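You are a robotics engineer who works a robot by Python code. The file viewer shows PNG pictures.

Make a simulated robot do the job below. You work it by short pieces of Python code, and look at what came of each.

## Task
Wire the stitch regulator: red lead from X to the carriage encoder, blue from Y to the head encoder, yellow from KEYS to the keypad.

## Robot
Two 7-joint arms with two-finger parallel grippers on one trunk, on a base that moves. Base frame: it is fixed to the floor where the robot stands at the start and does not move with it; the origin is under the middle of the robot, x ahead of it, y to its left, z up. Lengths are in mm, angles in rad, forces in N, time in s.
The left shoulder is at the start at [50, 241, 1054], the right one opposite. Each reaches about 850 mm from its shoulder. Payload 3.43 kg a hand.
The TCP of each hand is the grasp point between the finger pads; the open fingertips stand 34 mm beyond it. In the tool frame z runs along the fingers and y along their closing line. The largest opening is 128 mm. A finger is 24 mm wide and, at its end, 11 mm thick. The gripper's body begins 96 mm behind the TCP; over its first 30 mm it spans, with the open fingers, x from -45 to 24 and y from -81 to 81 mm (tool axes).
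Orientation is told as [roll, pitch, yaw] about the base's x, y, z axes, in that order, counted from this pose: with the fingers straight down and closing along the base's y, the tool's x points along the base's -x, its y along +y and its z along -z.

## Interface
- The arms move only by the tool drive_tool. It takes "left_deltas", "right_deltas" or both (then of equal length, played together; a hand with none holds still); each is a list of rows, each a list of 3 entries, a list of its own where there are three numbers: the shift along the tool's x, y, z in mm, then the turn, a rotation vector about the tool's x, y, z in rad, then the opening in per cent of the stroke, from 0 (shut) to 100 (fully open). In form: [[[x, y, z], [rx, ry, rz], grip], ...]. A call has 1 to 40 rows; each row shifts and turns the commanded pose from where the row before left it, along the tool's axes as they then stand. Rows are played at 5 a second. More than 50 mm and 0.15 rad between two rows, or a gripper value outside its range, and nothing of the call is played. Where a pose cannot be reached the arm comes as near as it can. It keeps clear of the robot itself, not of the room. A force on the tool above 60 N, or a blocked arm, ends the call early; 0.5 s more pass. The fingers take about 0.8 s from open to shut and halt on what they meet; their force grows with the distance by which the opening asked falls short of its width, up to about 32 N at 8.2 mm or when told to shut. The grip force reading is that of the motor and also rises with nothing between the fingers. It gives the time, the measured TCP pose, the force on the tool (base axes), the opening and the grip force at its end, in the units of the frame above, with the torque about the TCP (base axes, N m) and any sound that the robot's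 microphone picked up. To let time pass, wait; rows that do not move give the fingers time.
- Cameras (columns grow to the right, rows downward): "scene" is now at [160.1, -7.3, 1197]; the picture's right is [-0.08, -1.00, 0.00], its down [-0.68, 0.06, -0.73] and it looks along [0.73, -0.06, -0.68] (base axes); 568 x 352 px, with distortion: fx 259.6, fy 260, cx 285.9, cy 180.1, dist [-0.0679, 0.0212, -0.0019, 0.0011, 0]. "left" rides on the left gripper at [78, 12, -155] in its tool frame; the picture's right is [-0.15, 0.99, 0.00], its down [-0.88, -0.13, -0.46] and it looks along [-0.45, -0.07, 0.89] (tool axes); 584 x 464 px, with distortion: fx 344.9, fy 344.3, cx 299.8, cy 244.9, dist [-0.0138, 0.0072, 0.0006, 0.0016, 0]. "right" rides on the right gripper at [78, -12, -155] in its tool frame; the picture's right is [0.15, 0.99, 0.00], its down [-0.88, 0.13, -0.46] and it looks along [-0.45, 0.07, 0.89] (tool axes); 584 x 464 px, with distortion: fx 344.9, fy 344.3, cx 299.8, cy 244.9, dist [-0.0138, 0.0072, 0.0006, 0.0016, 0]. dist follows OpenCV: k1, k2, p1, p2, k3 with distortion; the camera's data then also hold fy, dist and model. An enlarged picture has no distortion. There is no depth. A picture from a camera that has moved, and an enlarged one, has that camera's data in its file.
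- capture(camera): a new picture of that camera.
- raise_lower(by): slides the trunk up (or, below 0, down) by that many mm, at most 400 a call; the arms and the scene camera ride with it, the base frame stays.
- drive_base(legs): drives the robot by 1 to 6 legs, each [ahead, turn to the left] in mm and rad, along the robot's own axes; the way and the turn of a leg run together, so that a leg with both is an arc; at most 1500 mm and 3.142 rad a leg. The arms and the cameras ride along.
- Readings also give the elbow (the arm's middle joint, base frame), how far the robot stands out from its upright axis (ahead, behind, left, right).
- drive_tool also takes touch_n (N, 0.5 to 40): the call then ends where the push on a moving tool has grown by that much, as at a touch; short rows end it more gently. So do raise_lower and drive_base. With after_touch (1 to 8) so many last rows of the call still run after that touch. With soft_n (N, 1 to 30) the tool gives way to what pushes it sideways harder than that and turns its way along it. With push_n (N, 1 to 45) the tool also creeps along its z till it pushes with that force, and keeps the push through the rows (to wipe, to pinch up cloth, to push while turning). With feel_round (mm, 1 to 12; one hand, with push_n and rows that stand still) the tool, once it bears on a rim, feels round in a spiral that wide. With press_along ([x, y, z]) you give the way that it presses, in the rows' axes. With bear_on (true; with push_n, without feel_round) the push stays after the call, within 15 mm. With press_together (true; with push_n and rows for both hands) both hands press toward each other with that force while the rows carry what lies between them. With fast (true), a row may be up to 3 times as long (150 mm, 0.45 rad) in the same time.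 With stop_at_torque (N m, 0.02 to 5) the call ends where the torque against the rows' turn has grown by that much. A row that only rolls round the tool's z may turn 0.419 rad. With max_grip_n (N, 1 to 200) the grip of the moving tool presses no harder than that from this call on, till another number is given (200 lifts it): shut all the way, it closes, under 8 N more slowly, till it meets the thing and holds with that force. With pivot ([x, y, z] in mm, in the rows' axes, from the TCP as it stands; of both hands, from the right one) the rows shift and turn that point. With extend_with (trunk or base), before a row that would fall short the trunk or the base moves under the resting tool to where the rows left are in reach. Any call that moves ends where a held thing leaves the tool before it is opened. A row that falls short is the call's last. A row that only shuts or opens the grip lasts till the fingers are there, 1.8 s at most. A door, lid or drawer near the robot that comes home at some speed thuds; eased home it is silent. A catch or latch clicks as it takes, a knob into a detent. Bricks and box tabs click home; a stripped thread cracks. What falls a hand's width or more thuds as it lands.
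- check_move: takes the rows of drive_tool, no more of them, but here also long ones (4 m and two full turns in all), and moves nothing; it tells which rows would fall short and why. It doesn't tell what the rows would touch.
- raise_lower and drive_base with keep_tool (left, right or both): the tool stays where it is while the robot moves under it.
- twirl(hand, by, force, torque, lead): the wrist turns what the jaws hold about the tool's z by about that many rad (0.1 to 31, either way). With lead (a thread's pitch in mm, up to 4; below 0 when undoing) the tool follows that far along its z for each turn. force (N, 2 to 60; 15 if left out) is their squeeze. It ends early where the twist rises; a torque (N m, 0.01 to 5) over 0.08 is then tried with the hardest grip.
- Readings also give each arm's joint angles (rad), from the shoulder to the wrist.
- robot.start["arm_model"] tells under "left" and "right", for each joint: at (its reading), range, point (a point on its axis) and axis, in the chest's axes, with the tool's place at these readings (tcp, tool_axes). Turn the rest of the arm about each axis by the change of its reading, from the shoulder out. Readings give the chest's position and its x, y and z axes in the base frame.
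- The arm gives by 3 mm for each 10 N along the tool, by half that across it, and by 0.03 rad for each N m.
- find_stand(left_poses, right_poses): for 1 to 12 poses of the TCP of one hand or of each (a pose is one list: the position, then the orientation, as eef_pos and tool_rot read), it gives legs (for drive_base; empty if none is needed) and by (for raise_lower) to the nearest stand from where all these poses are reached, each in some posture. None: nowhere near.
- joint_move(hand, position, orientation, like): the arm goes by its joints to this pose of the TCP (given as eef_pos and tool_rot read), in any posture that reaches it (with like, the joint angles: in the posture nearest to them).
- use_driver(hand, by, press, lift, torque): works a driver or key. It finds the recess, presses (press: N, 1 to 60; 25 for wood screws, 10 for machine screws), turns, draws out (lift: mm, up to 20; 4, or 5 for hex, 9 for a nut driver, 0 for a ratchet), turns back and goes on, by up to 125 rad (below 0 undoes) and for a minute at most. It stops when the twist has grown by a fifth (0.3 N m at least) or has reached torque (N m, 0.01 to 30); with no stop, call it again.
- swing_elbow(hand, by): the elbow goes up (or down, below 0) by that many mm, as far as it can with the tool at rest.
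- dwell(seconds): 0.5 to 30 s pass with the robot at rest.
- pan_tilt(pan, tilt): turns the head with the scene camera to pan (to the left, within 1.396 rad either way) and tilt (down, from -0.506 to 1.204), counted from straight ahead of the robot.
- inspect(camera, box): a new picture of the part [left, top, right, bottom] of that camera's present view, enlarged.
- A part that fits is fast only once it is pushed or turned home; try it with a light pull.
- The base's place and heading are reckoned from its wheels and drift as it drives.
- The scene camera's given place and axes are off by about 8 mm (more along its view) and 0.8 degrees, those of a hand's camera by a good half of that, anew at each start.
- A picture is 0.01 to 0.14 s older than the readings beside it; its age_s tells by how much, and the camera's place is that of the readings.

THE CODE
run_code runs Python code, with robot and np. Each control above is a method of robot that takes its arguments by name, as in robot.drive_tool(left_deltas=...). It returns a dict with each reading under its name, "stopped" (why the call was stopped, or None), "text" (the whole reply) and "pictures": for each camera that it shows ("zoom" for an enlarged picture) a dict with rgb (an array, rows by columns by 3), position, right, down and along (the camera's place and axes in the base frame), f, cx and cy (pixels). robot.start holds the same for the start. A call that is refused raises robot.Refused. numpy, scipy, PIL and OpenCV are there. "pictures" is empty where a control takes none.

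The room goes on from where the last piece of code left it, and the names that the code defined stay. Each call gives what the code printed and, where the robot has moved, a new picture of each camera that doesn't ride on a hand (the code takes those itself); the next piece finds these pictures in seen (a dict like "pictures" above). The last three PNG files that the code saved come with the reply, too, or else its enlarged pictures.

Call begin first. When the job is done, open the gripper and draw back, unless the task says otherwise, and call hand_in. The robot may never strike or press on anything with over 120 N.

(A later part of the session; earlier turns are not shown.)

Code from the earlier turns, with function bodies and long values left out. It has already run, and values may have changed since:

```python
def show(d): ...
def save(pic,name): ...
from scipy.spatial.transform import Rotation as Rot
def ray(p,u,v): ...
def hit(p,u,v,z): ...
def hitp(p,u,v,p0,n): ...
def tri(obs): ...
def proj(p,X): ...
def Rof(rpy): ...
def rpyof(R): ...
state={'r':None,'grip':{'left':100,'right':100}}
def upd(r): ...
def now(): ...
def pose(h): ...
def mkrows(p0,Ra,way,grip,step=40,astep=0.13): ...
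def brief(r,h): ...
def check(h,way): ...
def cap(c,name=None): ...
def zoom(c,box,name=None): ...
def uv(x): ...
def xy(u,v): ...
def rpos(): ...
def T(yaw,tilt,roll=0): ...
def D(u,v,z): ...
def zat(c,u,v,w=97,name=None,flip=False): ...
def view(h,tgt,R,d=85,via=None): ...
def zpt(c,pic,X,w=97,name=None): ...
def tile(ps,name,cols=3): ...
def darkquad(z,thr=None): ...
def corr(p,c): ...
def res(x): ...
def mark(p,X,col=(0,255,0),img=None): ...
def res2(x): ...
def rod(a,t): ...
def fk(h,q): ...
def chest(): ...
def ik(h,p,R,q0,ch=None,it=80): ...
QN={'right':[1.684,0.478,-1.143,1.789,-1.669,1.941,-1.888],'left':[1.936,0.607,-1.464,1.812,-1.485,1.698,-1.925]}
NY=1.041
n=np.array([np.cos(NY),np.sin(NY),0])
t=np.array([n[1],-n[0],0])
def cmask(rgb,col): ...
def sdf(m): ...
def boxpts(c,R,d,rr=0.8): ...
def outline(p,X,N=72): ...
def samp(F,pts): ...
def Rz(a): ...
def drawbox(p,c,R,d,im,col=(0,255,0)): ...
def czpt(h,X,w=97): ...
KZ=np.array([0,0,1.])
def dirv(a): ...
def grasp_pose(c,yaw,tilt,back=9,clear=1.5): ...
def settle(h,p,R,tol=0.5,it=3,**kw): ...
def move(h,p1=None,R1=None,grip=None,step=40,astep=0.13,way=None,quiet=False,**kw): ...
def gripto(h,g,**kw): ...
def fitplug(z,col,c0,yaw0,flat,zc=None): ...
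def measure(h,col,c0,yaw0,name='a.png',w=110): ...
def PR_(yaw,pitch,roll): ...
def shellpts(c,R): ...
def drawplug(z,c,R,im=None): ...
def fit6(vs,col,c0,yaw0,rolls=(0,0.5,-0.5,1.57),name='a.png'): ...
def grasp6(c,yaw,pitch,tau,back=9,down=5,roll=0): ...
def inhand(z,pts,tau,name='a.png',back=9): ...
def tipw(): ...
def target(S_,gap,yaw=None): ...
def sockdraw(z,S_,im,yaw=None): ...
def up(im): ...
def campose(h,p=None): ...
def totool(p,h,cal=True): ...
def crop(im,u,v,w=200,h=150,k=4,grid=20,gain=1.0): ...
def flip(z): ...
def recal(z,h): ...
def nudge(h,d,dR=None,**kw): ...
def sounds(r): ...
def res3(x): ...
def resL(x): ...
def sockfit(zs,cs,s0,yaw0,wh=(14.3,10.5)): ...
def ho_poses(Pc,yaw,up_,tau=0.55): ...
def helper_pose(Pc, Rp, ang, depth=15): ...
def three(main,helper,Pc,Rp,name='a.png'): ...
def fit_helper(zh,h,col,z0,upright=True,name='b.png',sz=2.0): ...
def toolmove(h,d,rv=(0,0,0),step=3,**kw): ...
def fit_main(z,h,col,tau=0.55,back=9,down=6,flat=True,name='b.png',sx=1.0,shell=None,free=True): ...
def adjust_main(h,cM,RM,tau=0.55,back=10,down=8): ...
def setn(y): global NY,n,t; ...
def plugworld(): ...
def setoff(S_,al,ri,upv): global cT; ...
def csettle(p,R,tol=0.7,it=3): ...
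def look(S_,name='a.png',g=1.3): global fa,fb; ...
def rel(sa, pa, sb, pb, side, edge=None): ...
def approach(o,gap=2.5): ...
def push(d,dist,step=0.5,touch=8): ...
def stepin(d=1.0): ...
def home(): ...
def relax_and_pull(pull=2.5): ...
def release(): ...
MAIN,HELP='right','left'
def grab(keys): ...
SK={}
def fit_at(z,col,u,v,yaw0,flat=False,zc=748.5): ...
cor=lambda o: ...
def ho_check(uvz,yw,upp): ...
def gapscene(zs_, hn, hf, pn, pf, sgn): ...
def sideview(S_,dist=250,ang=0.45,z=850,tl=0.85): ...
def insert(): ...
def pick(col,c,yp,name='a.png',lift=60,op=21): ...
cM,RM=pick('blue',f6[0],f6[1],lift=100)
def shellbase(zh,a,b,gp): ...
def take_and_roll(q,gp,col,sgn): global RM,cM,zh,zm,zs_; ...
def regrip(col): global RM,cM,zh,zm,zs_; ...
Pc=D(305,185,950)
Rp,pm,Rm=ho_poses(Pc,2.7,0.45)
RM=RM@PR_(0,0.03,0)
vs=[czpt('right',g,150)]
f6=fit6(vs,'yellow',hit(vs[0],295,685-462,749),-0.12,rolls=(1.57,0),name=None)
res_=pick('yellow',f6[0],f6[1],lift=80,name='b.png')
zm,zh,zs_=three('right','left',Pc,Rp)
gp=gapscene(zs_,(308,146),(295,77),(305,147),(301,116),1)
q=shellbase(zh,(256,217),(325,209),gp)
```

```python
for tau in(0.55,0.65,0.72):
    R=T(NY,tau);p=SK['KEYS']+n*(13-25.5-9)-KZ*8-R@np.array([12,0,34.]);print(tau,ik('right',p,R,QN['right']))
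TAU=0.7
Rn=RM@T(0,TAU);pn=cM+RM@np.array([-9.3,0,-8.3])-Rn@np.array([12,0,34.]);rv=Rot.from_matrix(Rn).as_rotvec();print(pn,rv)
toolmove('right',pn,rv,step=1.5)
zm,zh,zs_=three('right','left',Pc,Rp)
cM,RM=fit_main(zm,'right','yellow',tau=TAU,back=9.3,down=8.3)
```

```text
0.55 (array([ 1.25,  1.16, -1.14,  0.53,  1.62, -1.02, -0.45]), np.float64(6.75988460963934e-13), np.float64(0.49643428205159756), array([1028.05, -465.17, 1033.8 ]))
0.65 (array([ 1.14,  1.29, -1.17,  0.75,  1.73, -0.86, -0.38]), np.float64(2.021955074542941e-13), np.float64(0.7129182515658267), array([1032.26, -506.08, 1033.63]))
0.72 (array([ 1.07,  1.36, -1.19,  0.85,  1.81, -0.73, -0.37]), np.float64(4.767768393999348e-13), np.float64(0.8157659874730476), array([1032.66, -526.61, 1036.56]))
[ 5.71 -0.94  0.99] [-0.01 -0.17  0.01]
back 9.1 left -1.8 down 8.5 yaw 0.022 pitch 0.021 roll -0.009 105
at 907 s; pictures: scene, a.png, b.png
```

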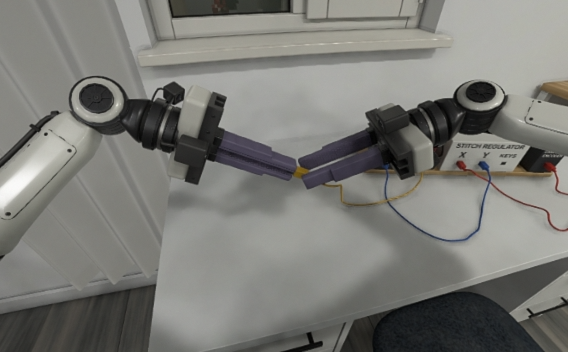

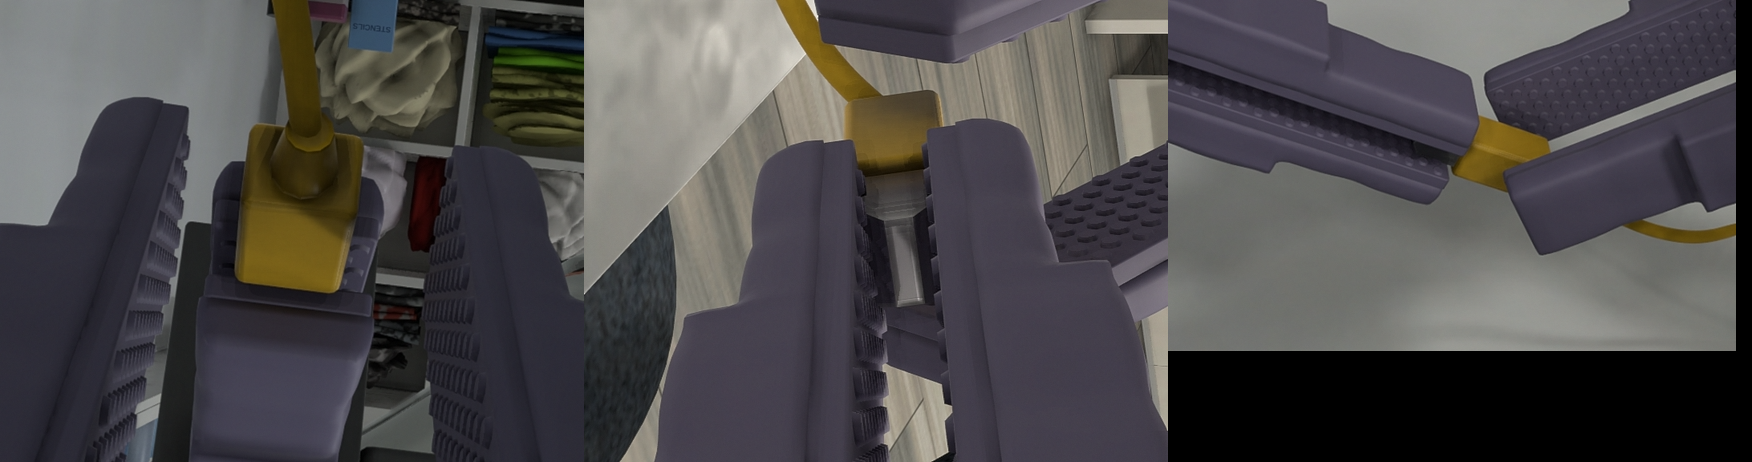

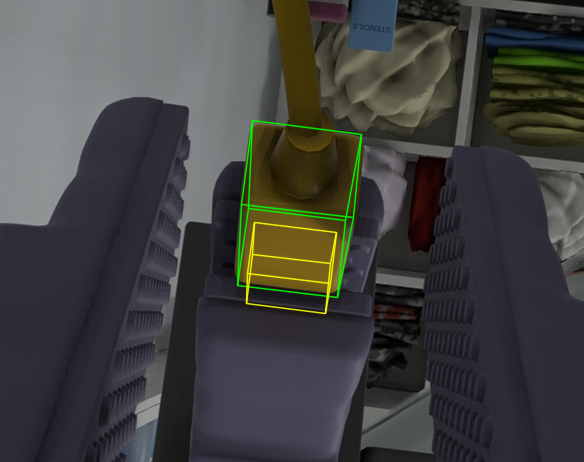

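```python
toolmove('right',[0,-1.7,0],step=2)
zm=czpt('right',Pc+Rp[:,0]*12,130);cM,RM=fit_main(zm,'right','yellow',tau=TAU,back=9.1,down=8.4,name=None)
r=gripto('right',0);brief(r,'left')
if 12<r['right_gripper_width']<15:
    gripto('left',18)
    toolmove('left',[0,0,-50],step=8)
    zm,zh,zs_=three('right','left',Pc,Rp,name='c.png')
    cT,RT=fit_main(zm,'right','yellow',tau=TAU,back=9.1,down=8.4,free=False,name=None)
    CUR=SK['KEYS']
    toolmove('left',[0,0,-30],[0,0,-np.pi/2],step=10)
    p,R=target(CUR,16)
    way=[(D(450,200,980),T(1.9,0.8)),(D(660,170,970),T(1.2,0.7)),(p+KZ*85-n*30,R)]
    print(check('right',way+[(p,R)]));move('right',way=way,step=14,astep=0.06)
    robot.pan_tilt(pan=-0.6,tilt=0.75);zoom('scene',[230,80,480,240],'b.png')
```

```text
back 8.9 left -0.9 down 8.5 yaw 0.019 pitch 0.018 roll -0.006 104
right pos [758.2, -101.6, 964.4] rot [0.049, -1.172, 2.659] F [1.6, 0.9, 1.0] w 13.7 gf 32.4 stop None t 908.3
left pos [687.9, -69.6, 973.6] rot [1.123, -0.007, -2.017] F [0.0, -0.3, 0.0] w 6.8 gf 32.5 stop None t 908.3
left pos [688.0, -69.8, 973.6] rot [1.122, 0.001, -2.014] F [0.1, -0.8, -0.4] w 22.7 gf 0.0 stop None t 909.3
back 9.8 left -0.1 down 8.1 yaw -0.001 pitch 0.016 roll -0.009 107
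every row is in reach
  !! short by 5.3 [1.562, 1.616, -1.48, 1.199, 1.665, -0.941, -0.178]
right pos [1313.5, -250.9, 902.9] rot [0.01, -0.716, 1.01] F [1.0, -0.1, 0.0] w 13.6 gf 31.9 stop None t 929.2
at 930 s; pictures: scene, c.png, b.png
```

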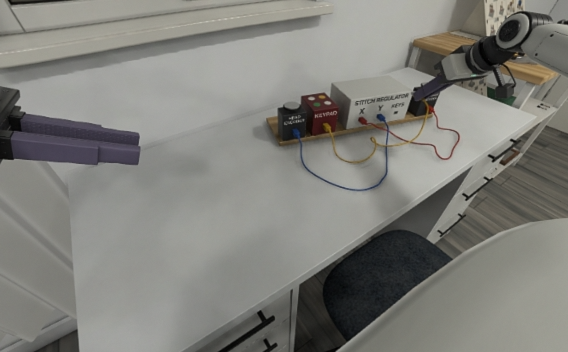

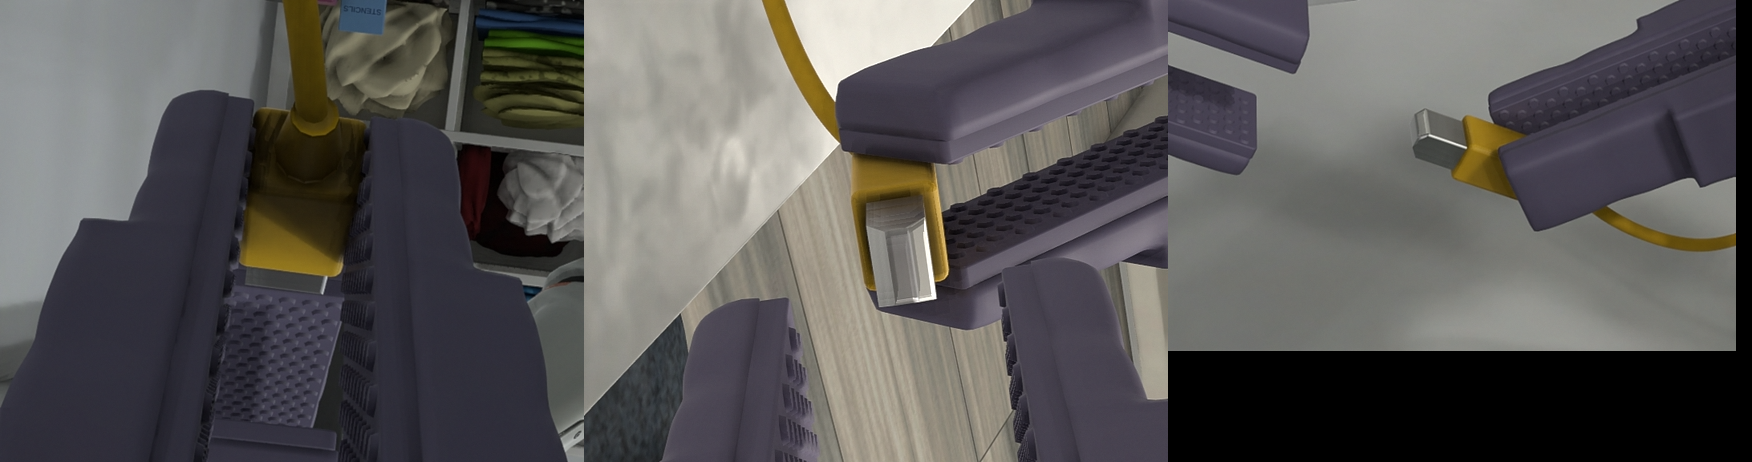

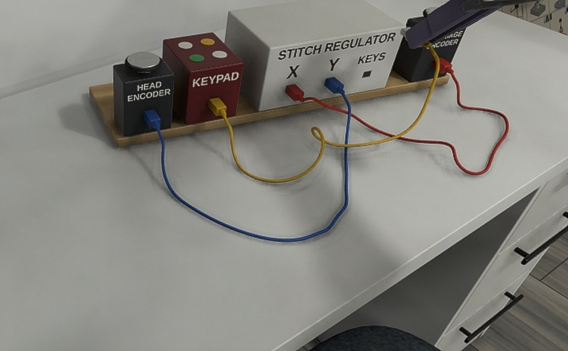

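```python
p,R=target(CUR,13)
move('right',way=[(p+KZ*25,R),(p,R)],step=7);csettle(p,R)
ps,Rs=D(465,225,885),T(-0.22,0.85);print(check('left',[(ps,Rs)])[:200]);move('left',ps,Rs,grip=100,step=20)
look(CUR);print(state['r']['right_joint angles'])
```

```text
right pos [1330.0, -227.6, 813.7] rot [0.008, -0.716, 1.01] F [-0.3, 0.5, 0.2] w 13.6 gf 32.5 stop None t 933.7
every row is in reach
left pos [893.4, -93.0, 883.1] rot [-0.007, -0.855, -0.213] F [-0.7, -0.1, 0.5] w 127.8 gf 0.0 stop None t 940.5
tip-sock along,right,up [-13.72   0.31   1.31] axis [0.004, -0.003, 0.002] F [-0.2 -0.2 -0.1]
[1.367, 1.482, -1.578, 1.014, 1.887, -0.688, -0.312]
at 941 s; pictures: scene, a.png
```

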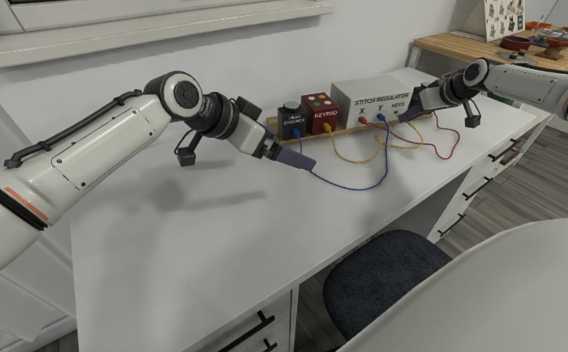

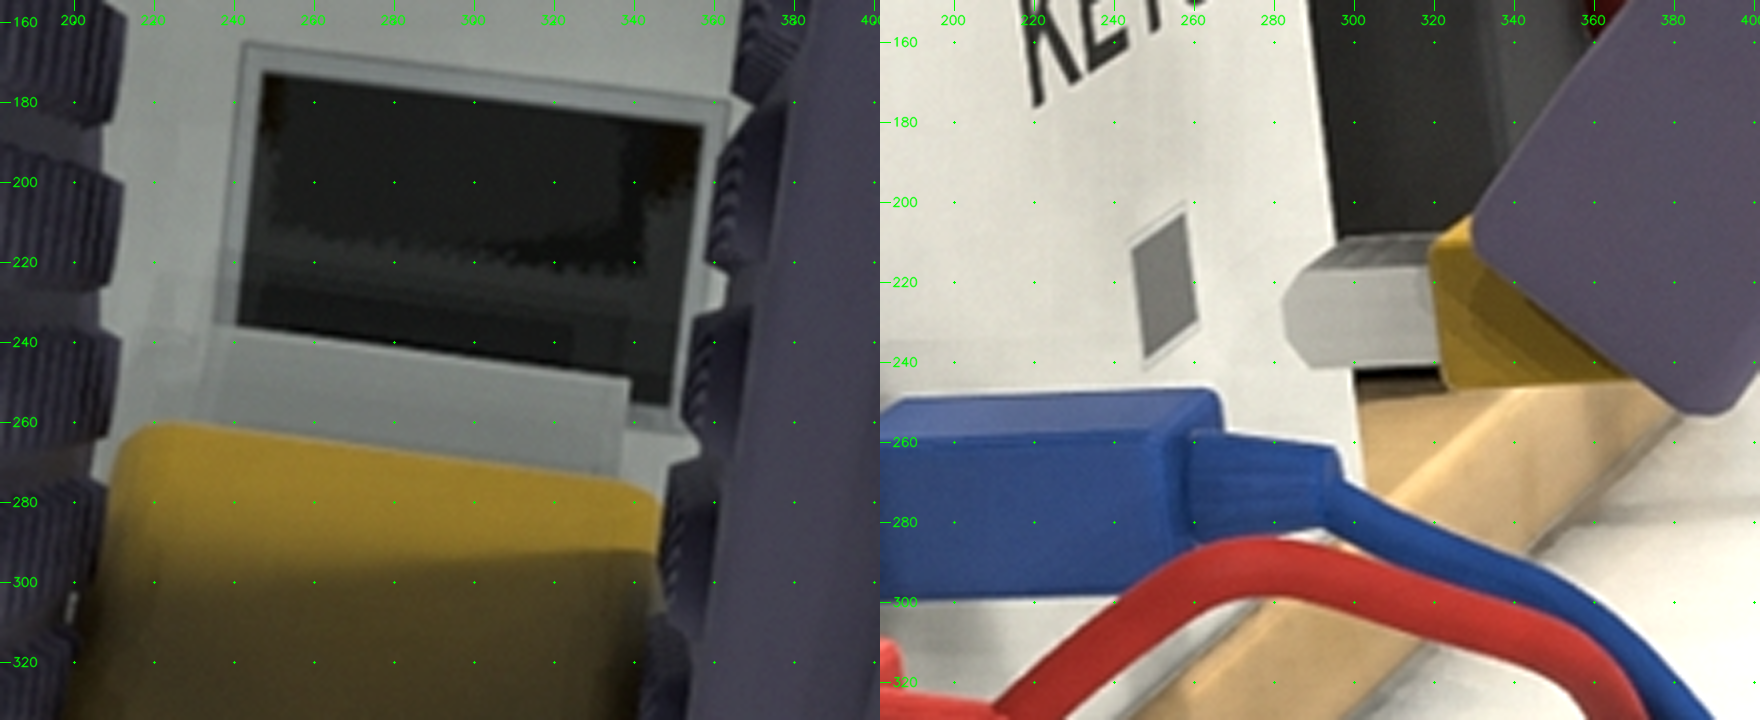

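```python
o=rel((242,165),(233.5,235),(243,209.8),(287,217),-1,edge=((325,246.7),(368,244.6)))
setoff(CUR,*o);nudge(MAIN,n*(-3-o[0])-t*o[1]*0.9-KZ*o[2]*0.9);look(CUR)
```

```text
offset along,right,up [-12.16  -0.7   -1.71] err 0.21 0.11
nose-up -0.009
tip-sock along,right,up [-3.27 -0.15 -0.97] axis [0.003, -0.002, 0.002] F [ 0.  -0.3  0.1]
at 943 s; pictures: scene, a.png
```

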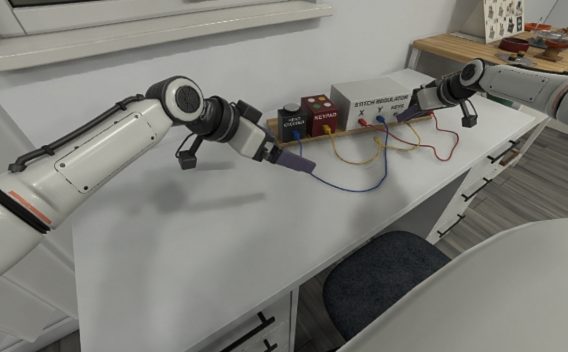

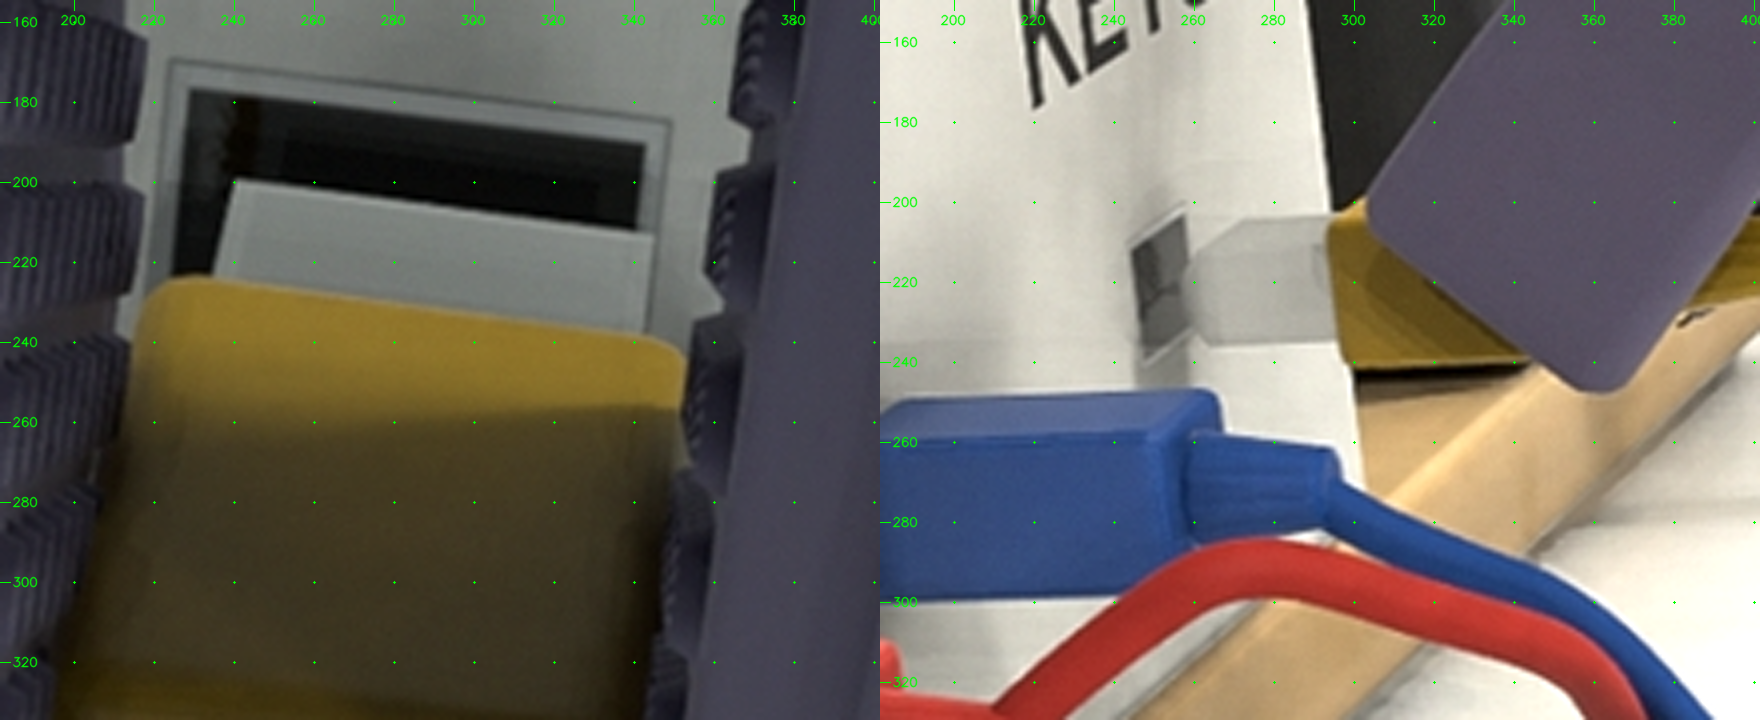

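```python
o=rel((223.5,169),(240.5,199),(243,209.8),(261.5,211.3),-1)
setoff(CUR,*o);nudge(MAIN,n*0.5-t*o[1]*0.85-KZ*(o[2]-0.2));look(CUR)
```

```text
offset along,right,up [-3.16  1.24  0.04] err 0.78 0.71
tip-sock along,right,up [-1.42 -0.09 -0.11] axis [0.003, -0.002, 0.001] F [-0.1 -0.2  0.4]
at 944 s; pictures: scene, a.png
```

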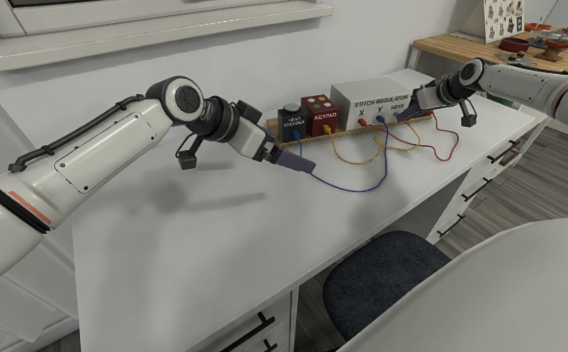

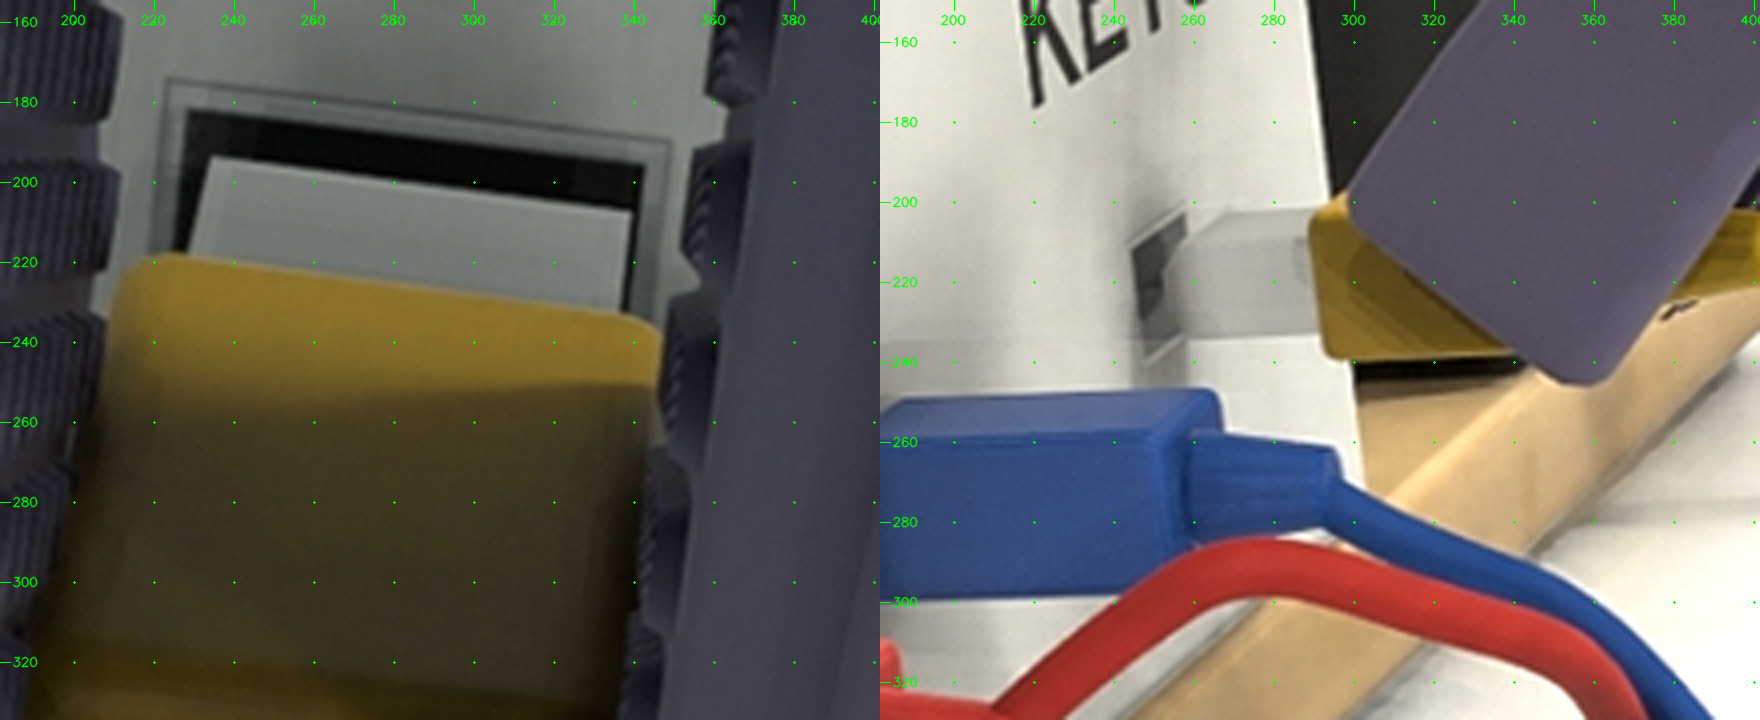

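```python
o=rel((222.5,174),(234,193.3),(243,209.8),(256.5,210),-1)
setoff(CUR,*o);nudge(MAIN,-t*o[1]*0.8-KZ*(o[2]-0.3)*0.7)
insert()
```

```text
offset along,right,up [-1.84  0.41  0.72] err 1.04 0.98
tip [2.9 0.7 0.9] F [-2.4  0.8 -2.6] []
tip [ 8.7 -0.5  1.5] F [-10.1  -1.5  -1.1] []
tip [11.1  1.7  0.5] F [-8.4  0.3 -1.4] []
tip [13.   0.6  1.5] F [-8.4  0.  -2.5] ['heard: snap']
tip [13.   1.5  1.2] F [-8.2 -0.4 -2.6] []
tip [13.1  1.6  1.2] F [-10.5  -0.4  -2.5] []
tip [12.6  1.3  0.2] F [-12.5  -1.7  -1.1] []
tip [13.5  0.2  1.4] F [-13.6  -0.6  -0.7] []
pull: tip [12.7  0.9  0.7] F [ 1.8  1.6 -0.1]
tip-sock along,right,up [12.72  0.86  0.74] axis [0.006, -0.004, 0.004] F [ 1.6  1.6 -0.7]
at 967 s; pictures: scene, a.png
```

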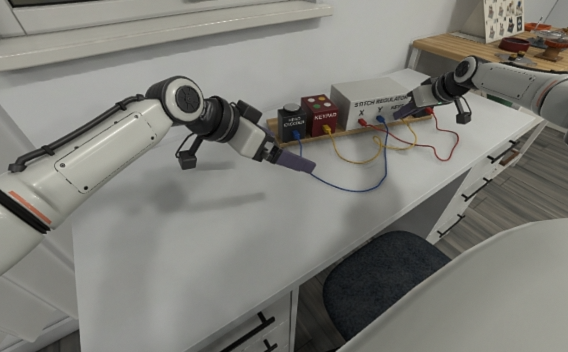

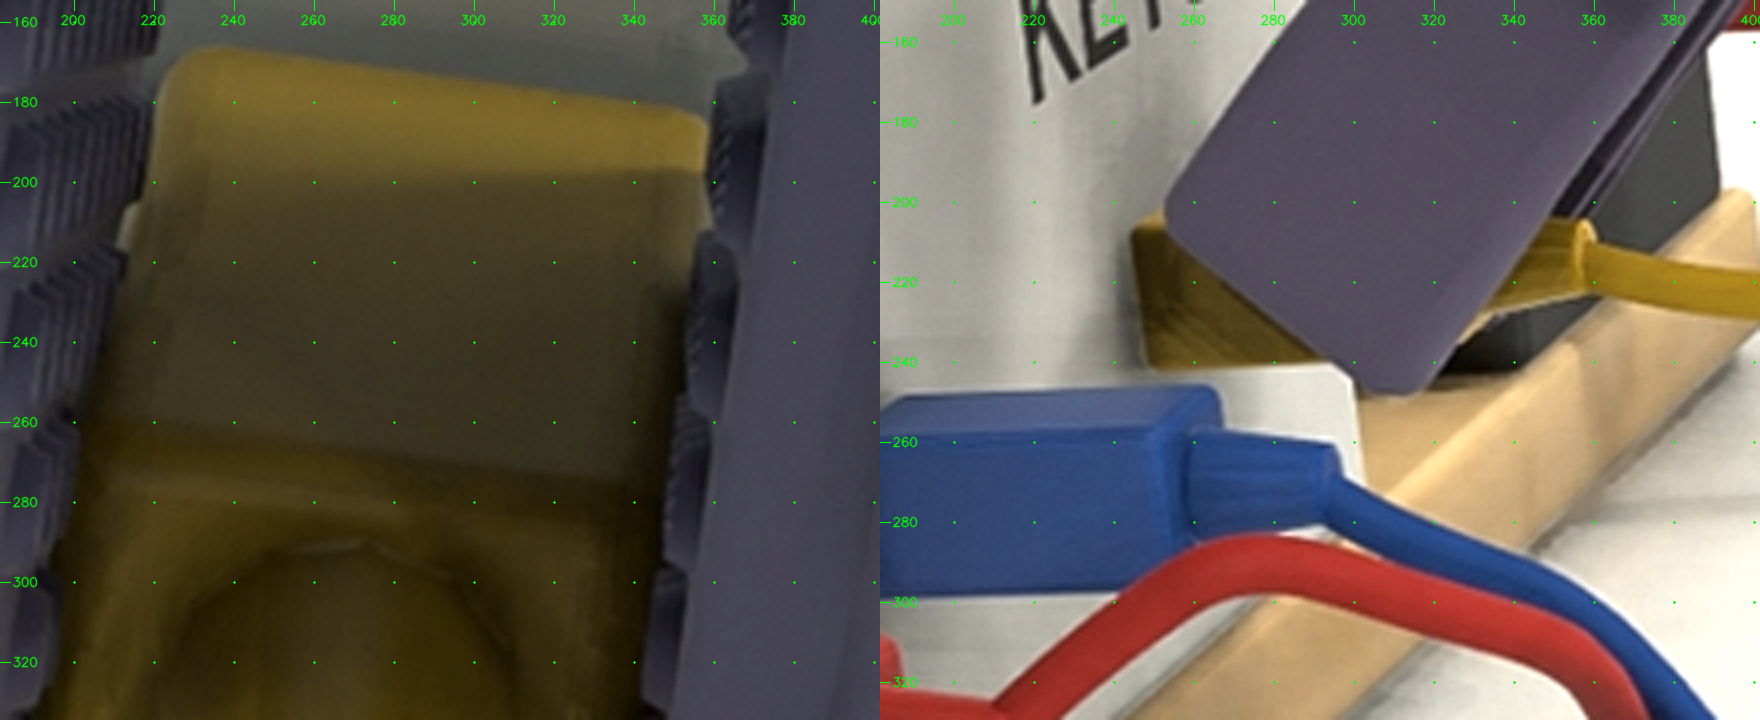

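```python
release()
move('right',D(760,130,990),T(1.0,0.5),grip=100)
now()
SXn=SK['Y']-t*66;SCn=SK['KEYS']+t*125
za=[flip(czpt('left',SK['Y']-n*15,110)),flip(czpt('left',SK['KEYS']-n*15+t*70,97)),flip(czpt('left',SK['keypad']-n*15-t*45,220))]
ov=flip(cap('right'))
tile(za,'a.png');save(ov,'b.png')
move('left',way=[(D(250,200,980),T(0.1,0.7)),(D(30,150,1030),T(1.2,0.3))])
move('right',D(400,120,1030),T(1.3,0.3))
r=upd(robot.dwell(seconds=3));print(sounds(r),r['left_gripper_width'],r['right_gripper_width'])
robot.pan_tilt(pan=-0.6,tilt=0.7)
S9=cap('scene');u,v=proj(S9,SK['Y']-t*80-n*60)[0];zat('scene',u,v,220,'c.png')
```

```text
right pos [1344.1, -206.1, 816.5] rot [0.014, -0.721, 0.999] F [0.1, -0.1, -0.9] w 28.6 gf 0.0 stop None t 968.8
[]
right pos [1311.4, -257.3, 896.7] rot [0.014, -0.721, 0.999] F [0.1, 0.2, -0.3] w 28.6 gf 0.0 stop None t 971.5
[]
right pos [1149.8, -264.4, 989.7] rot [-0.004, -0.503, 1.006] F [-0.8, -0.1, 0.1] w 128.1 gf 0.1 stop None t 973.5
left pos [455.9, -48.4, 1033.8] rot [0.002, -0.3, 1.199] F [-0.1, 0.6, -0.7] w 127.8 gf 0.1 stop None t 977.5
  !! short by 5.4 [1.925, 0.929, -1.271, 2.058, 1.775, -1.854, 1.157]
right pos [802.9, -174.5, 1034.8] rot [0.004, -0.292, 1.297] F [-0.4, -0.6, 0.9] w 128.1 gf 0.0 stop None t 980.0
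[] 127.8 128.1
at 984 s; pictures: scene, a.png, b.png, c.png
```

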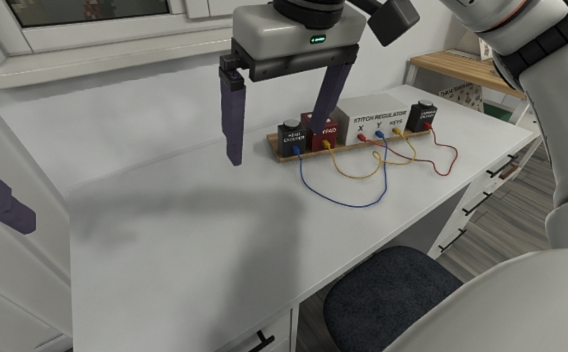

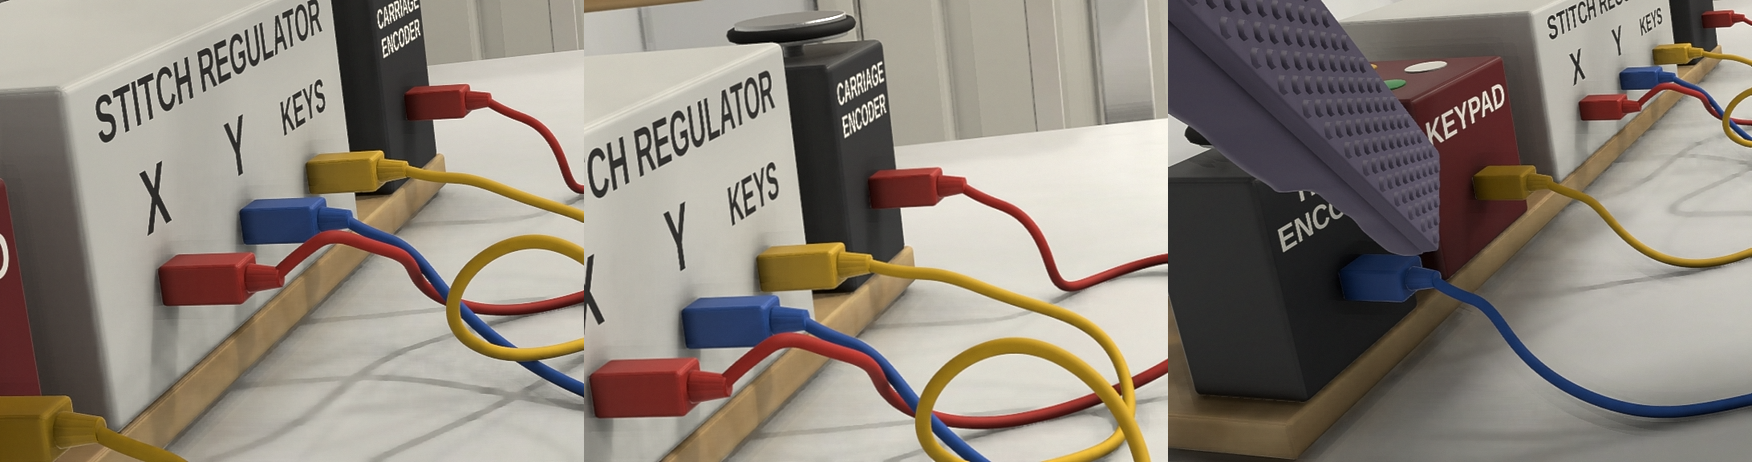

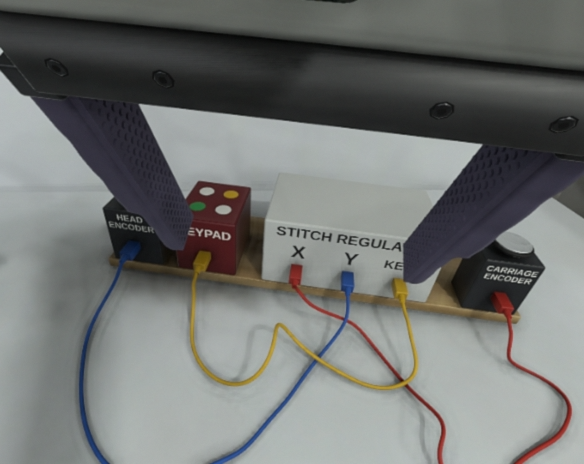

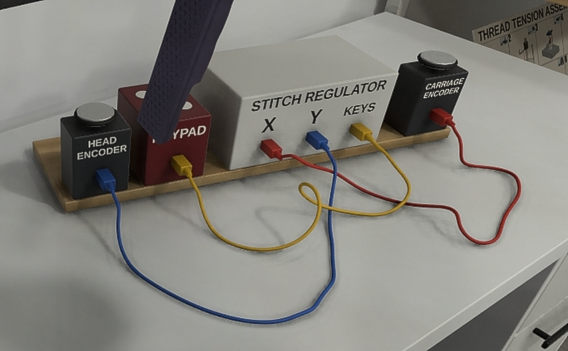

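Request:
hand_in()

```text
Handed in.
```

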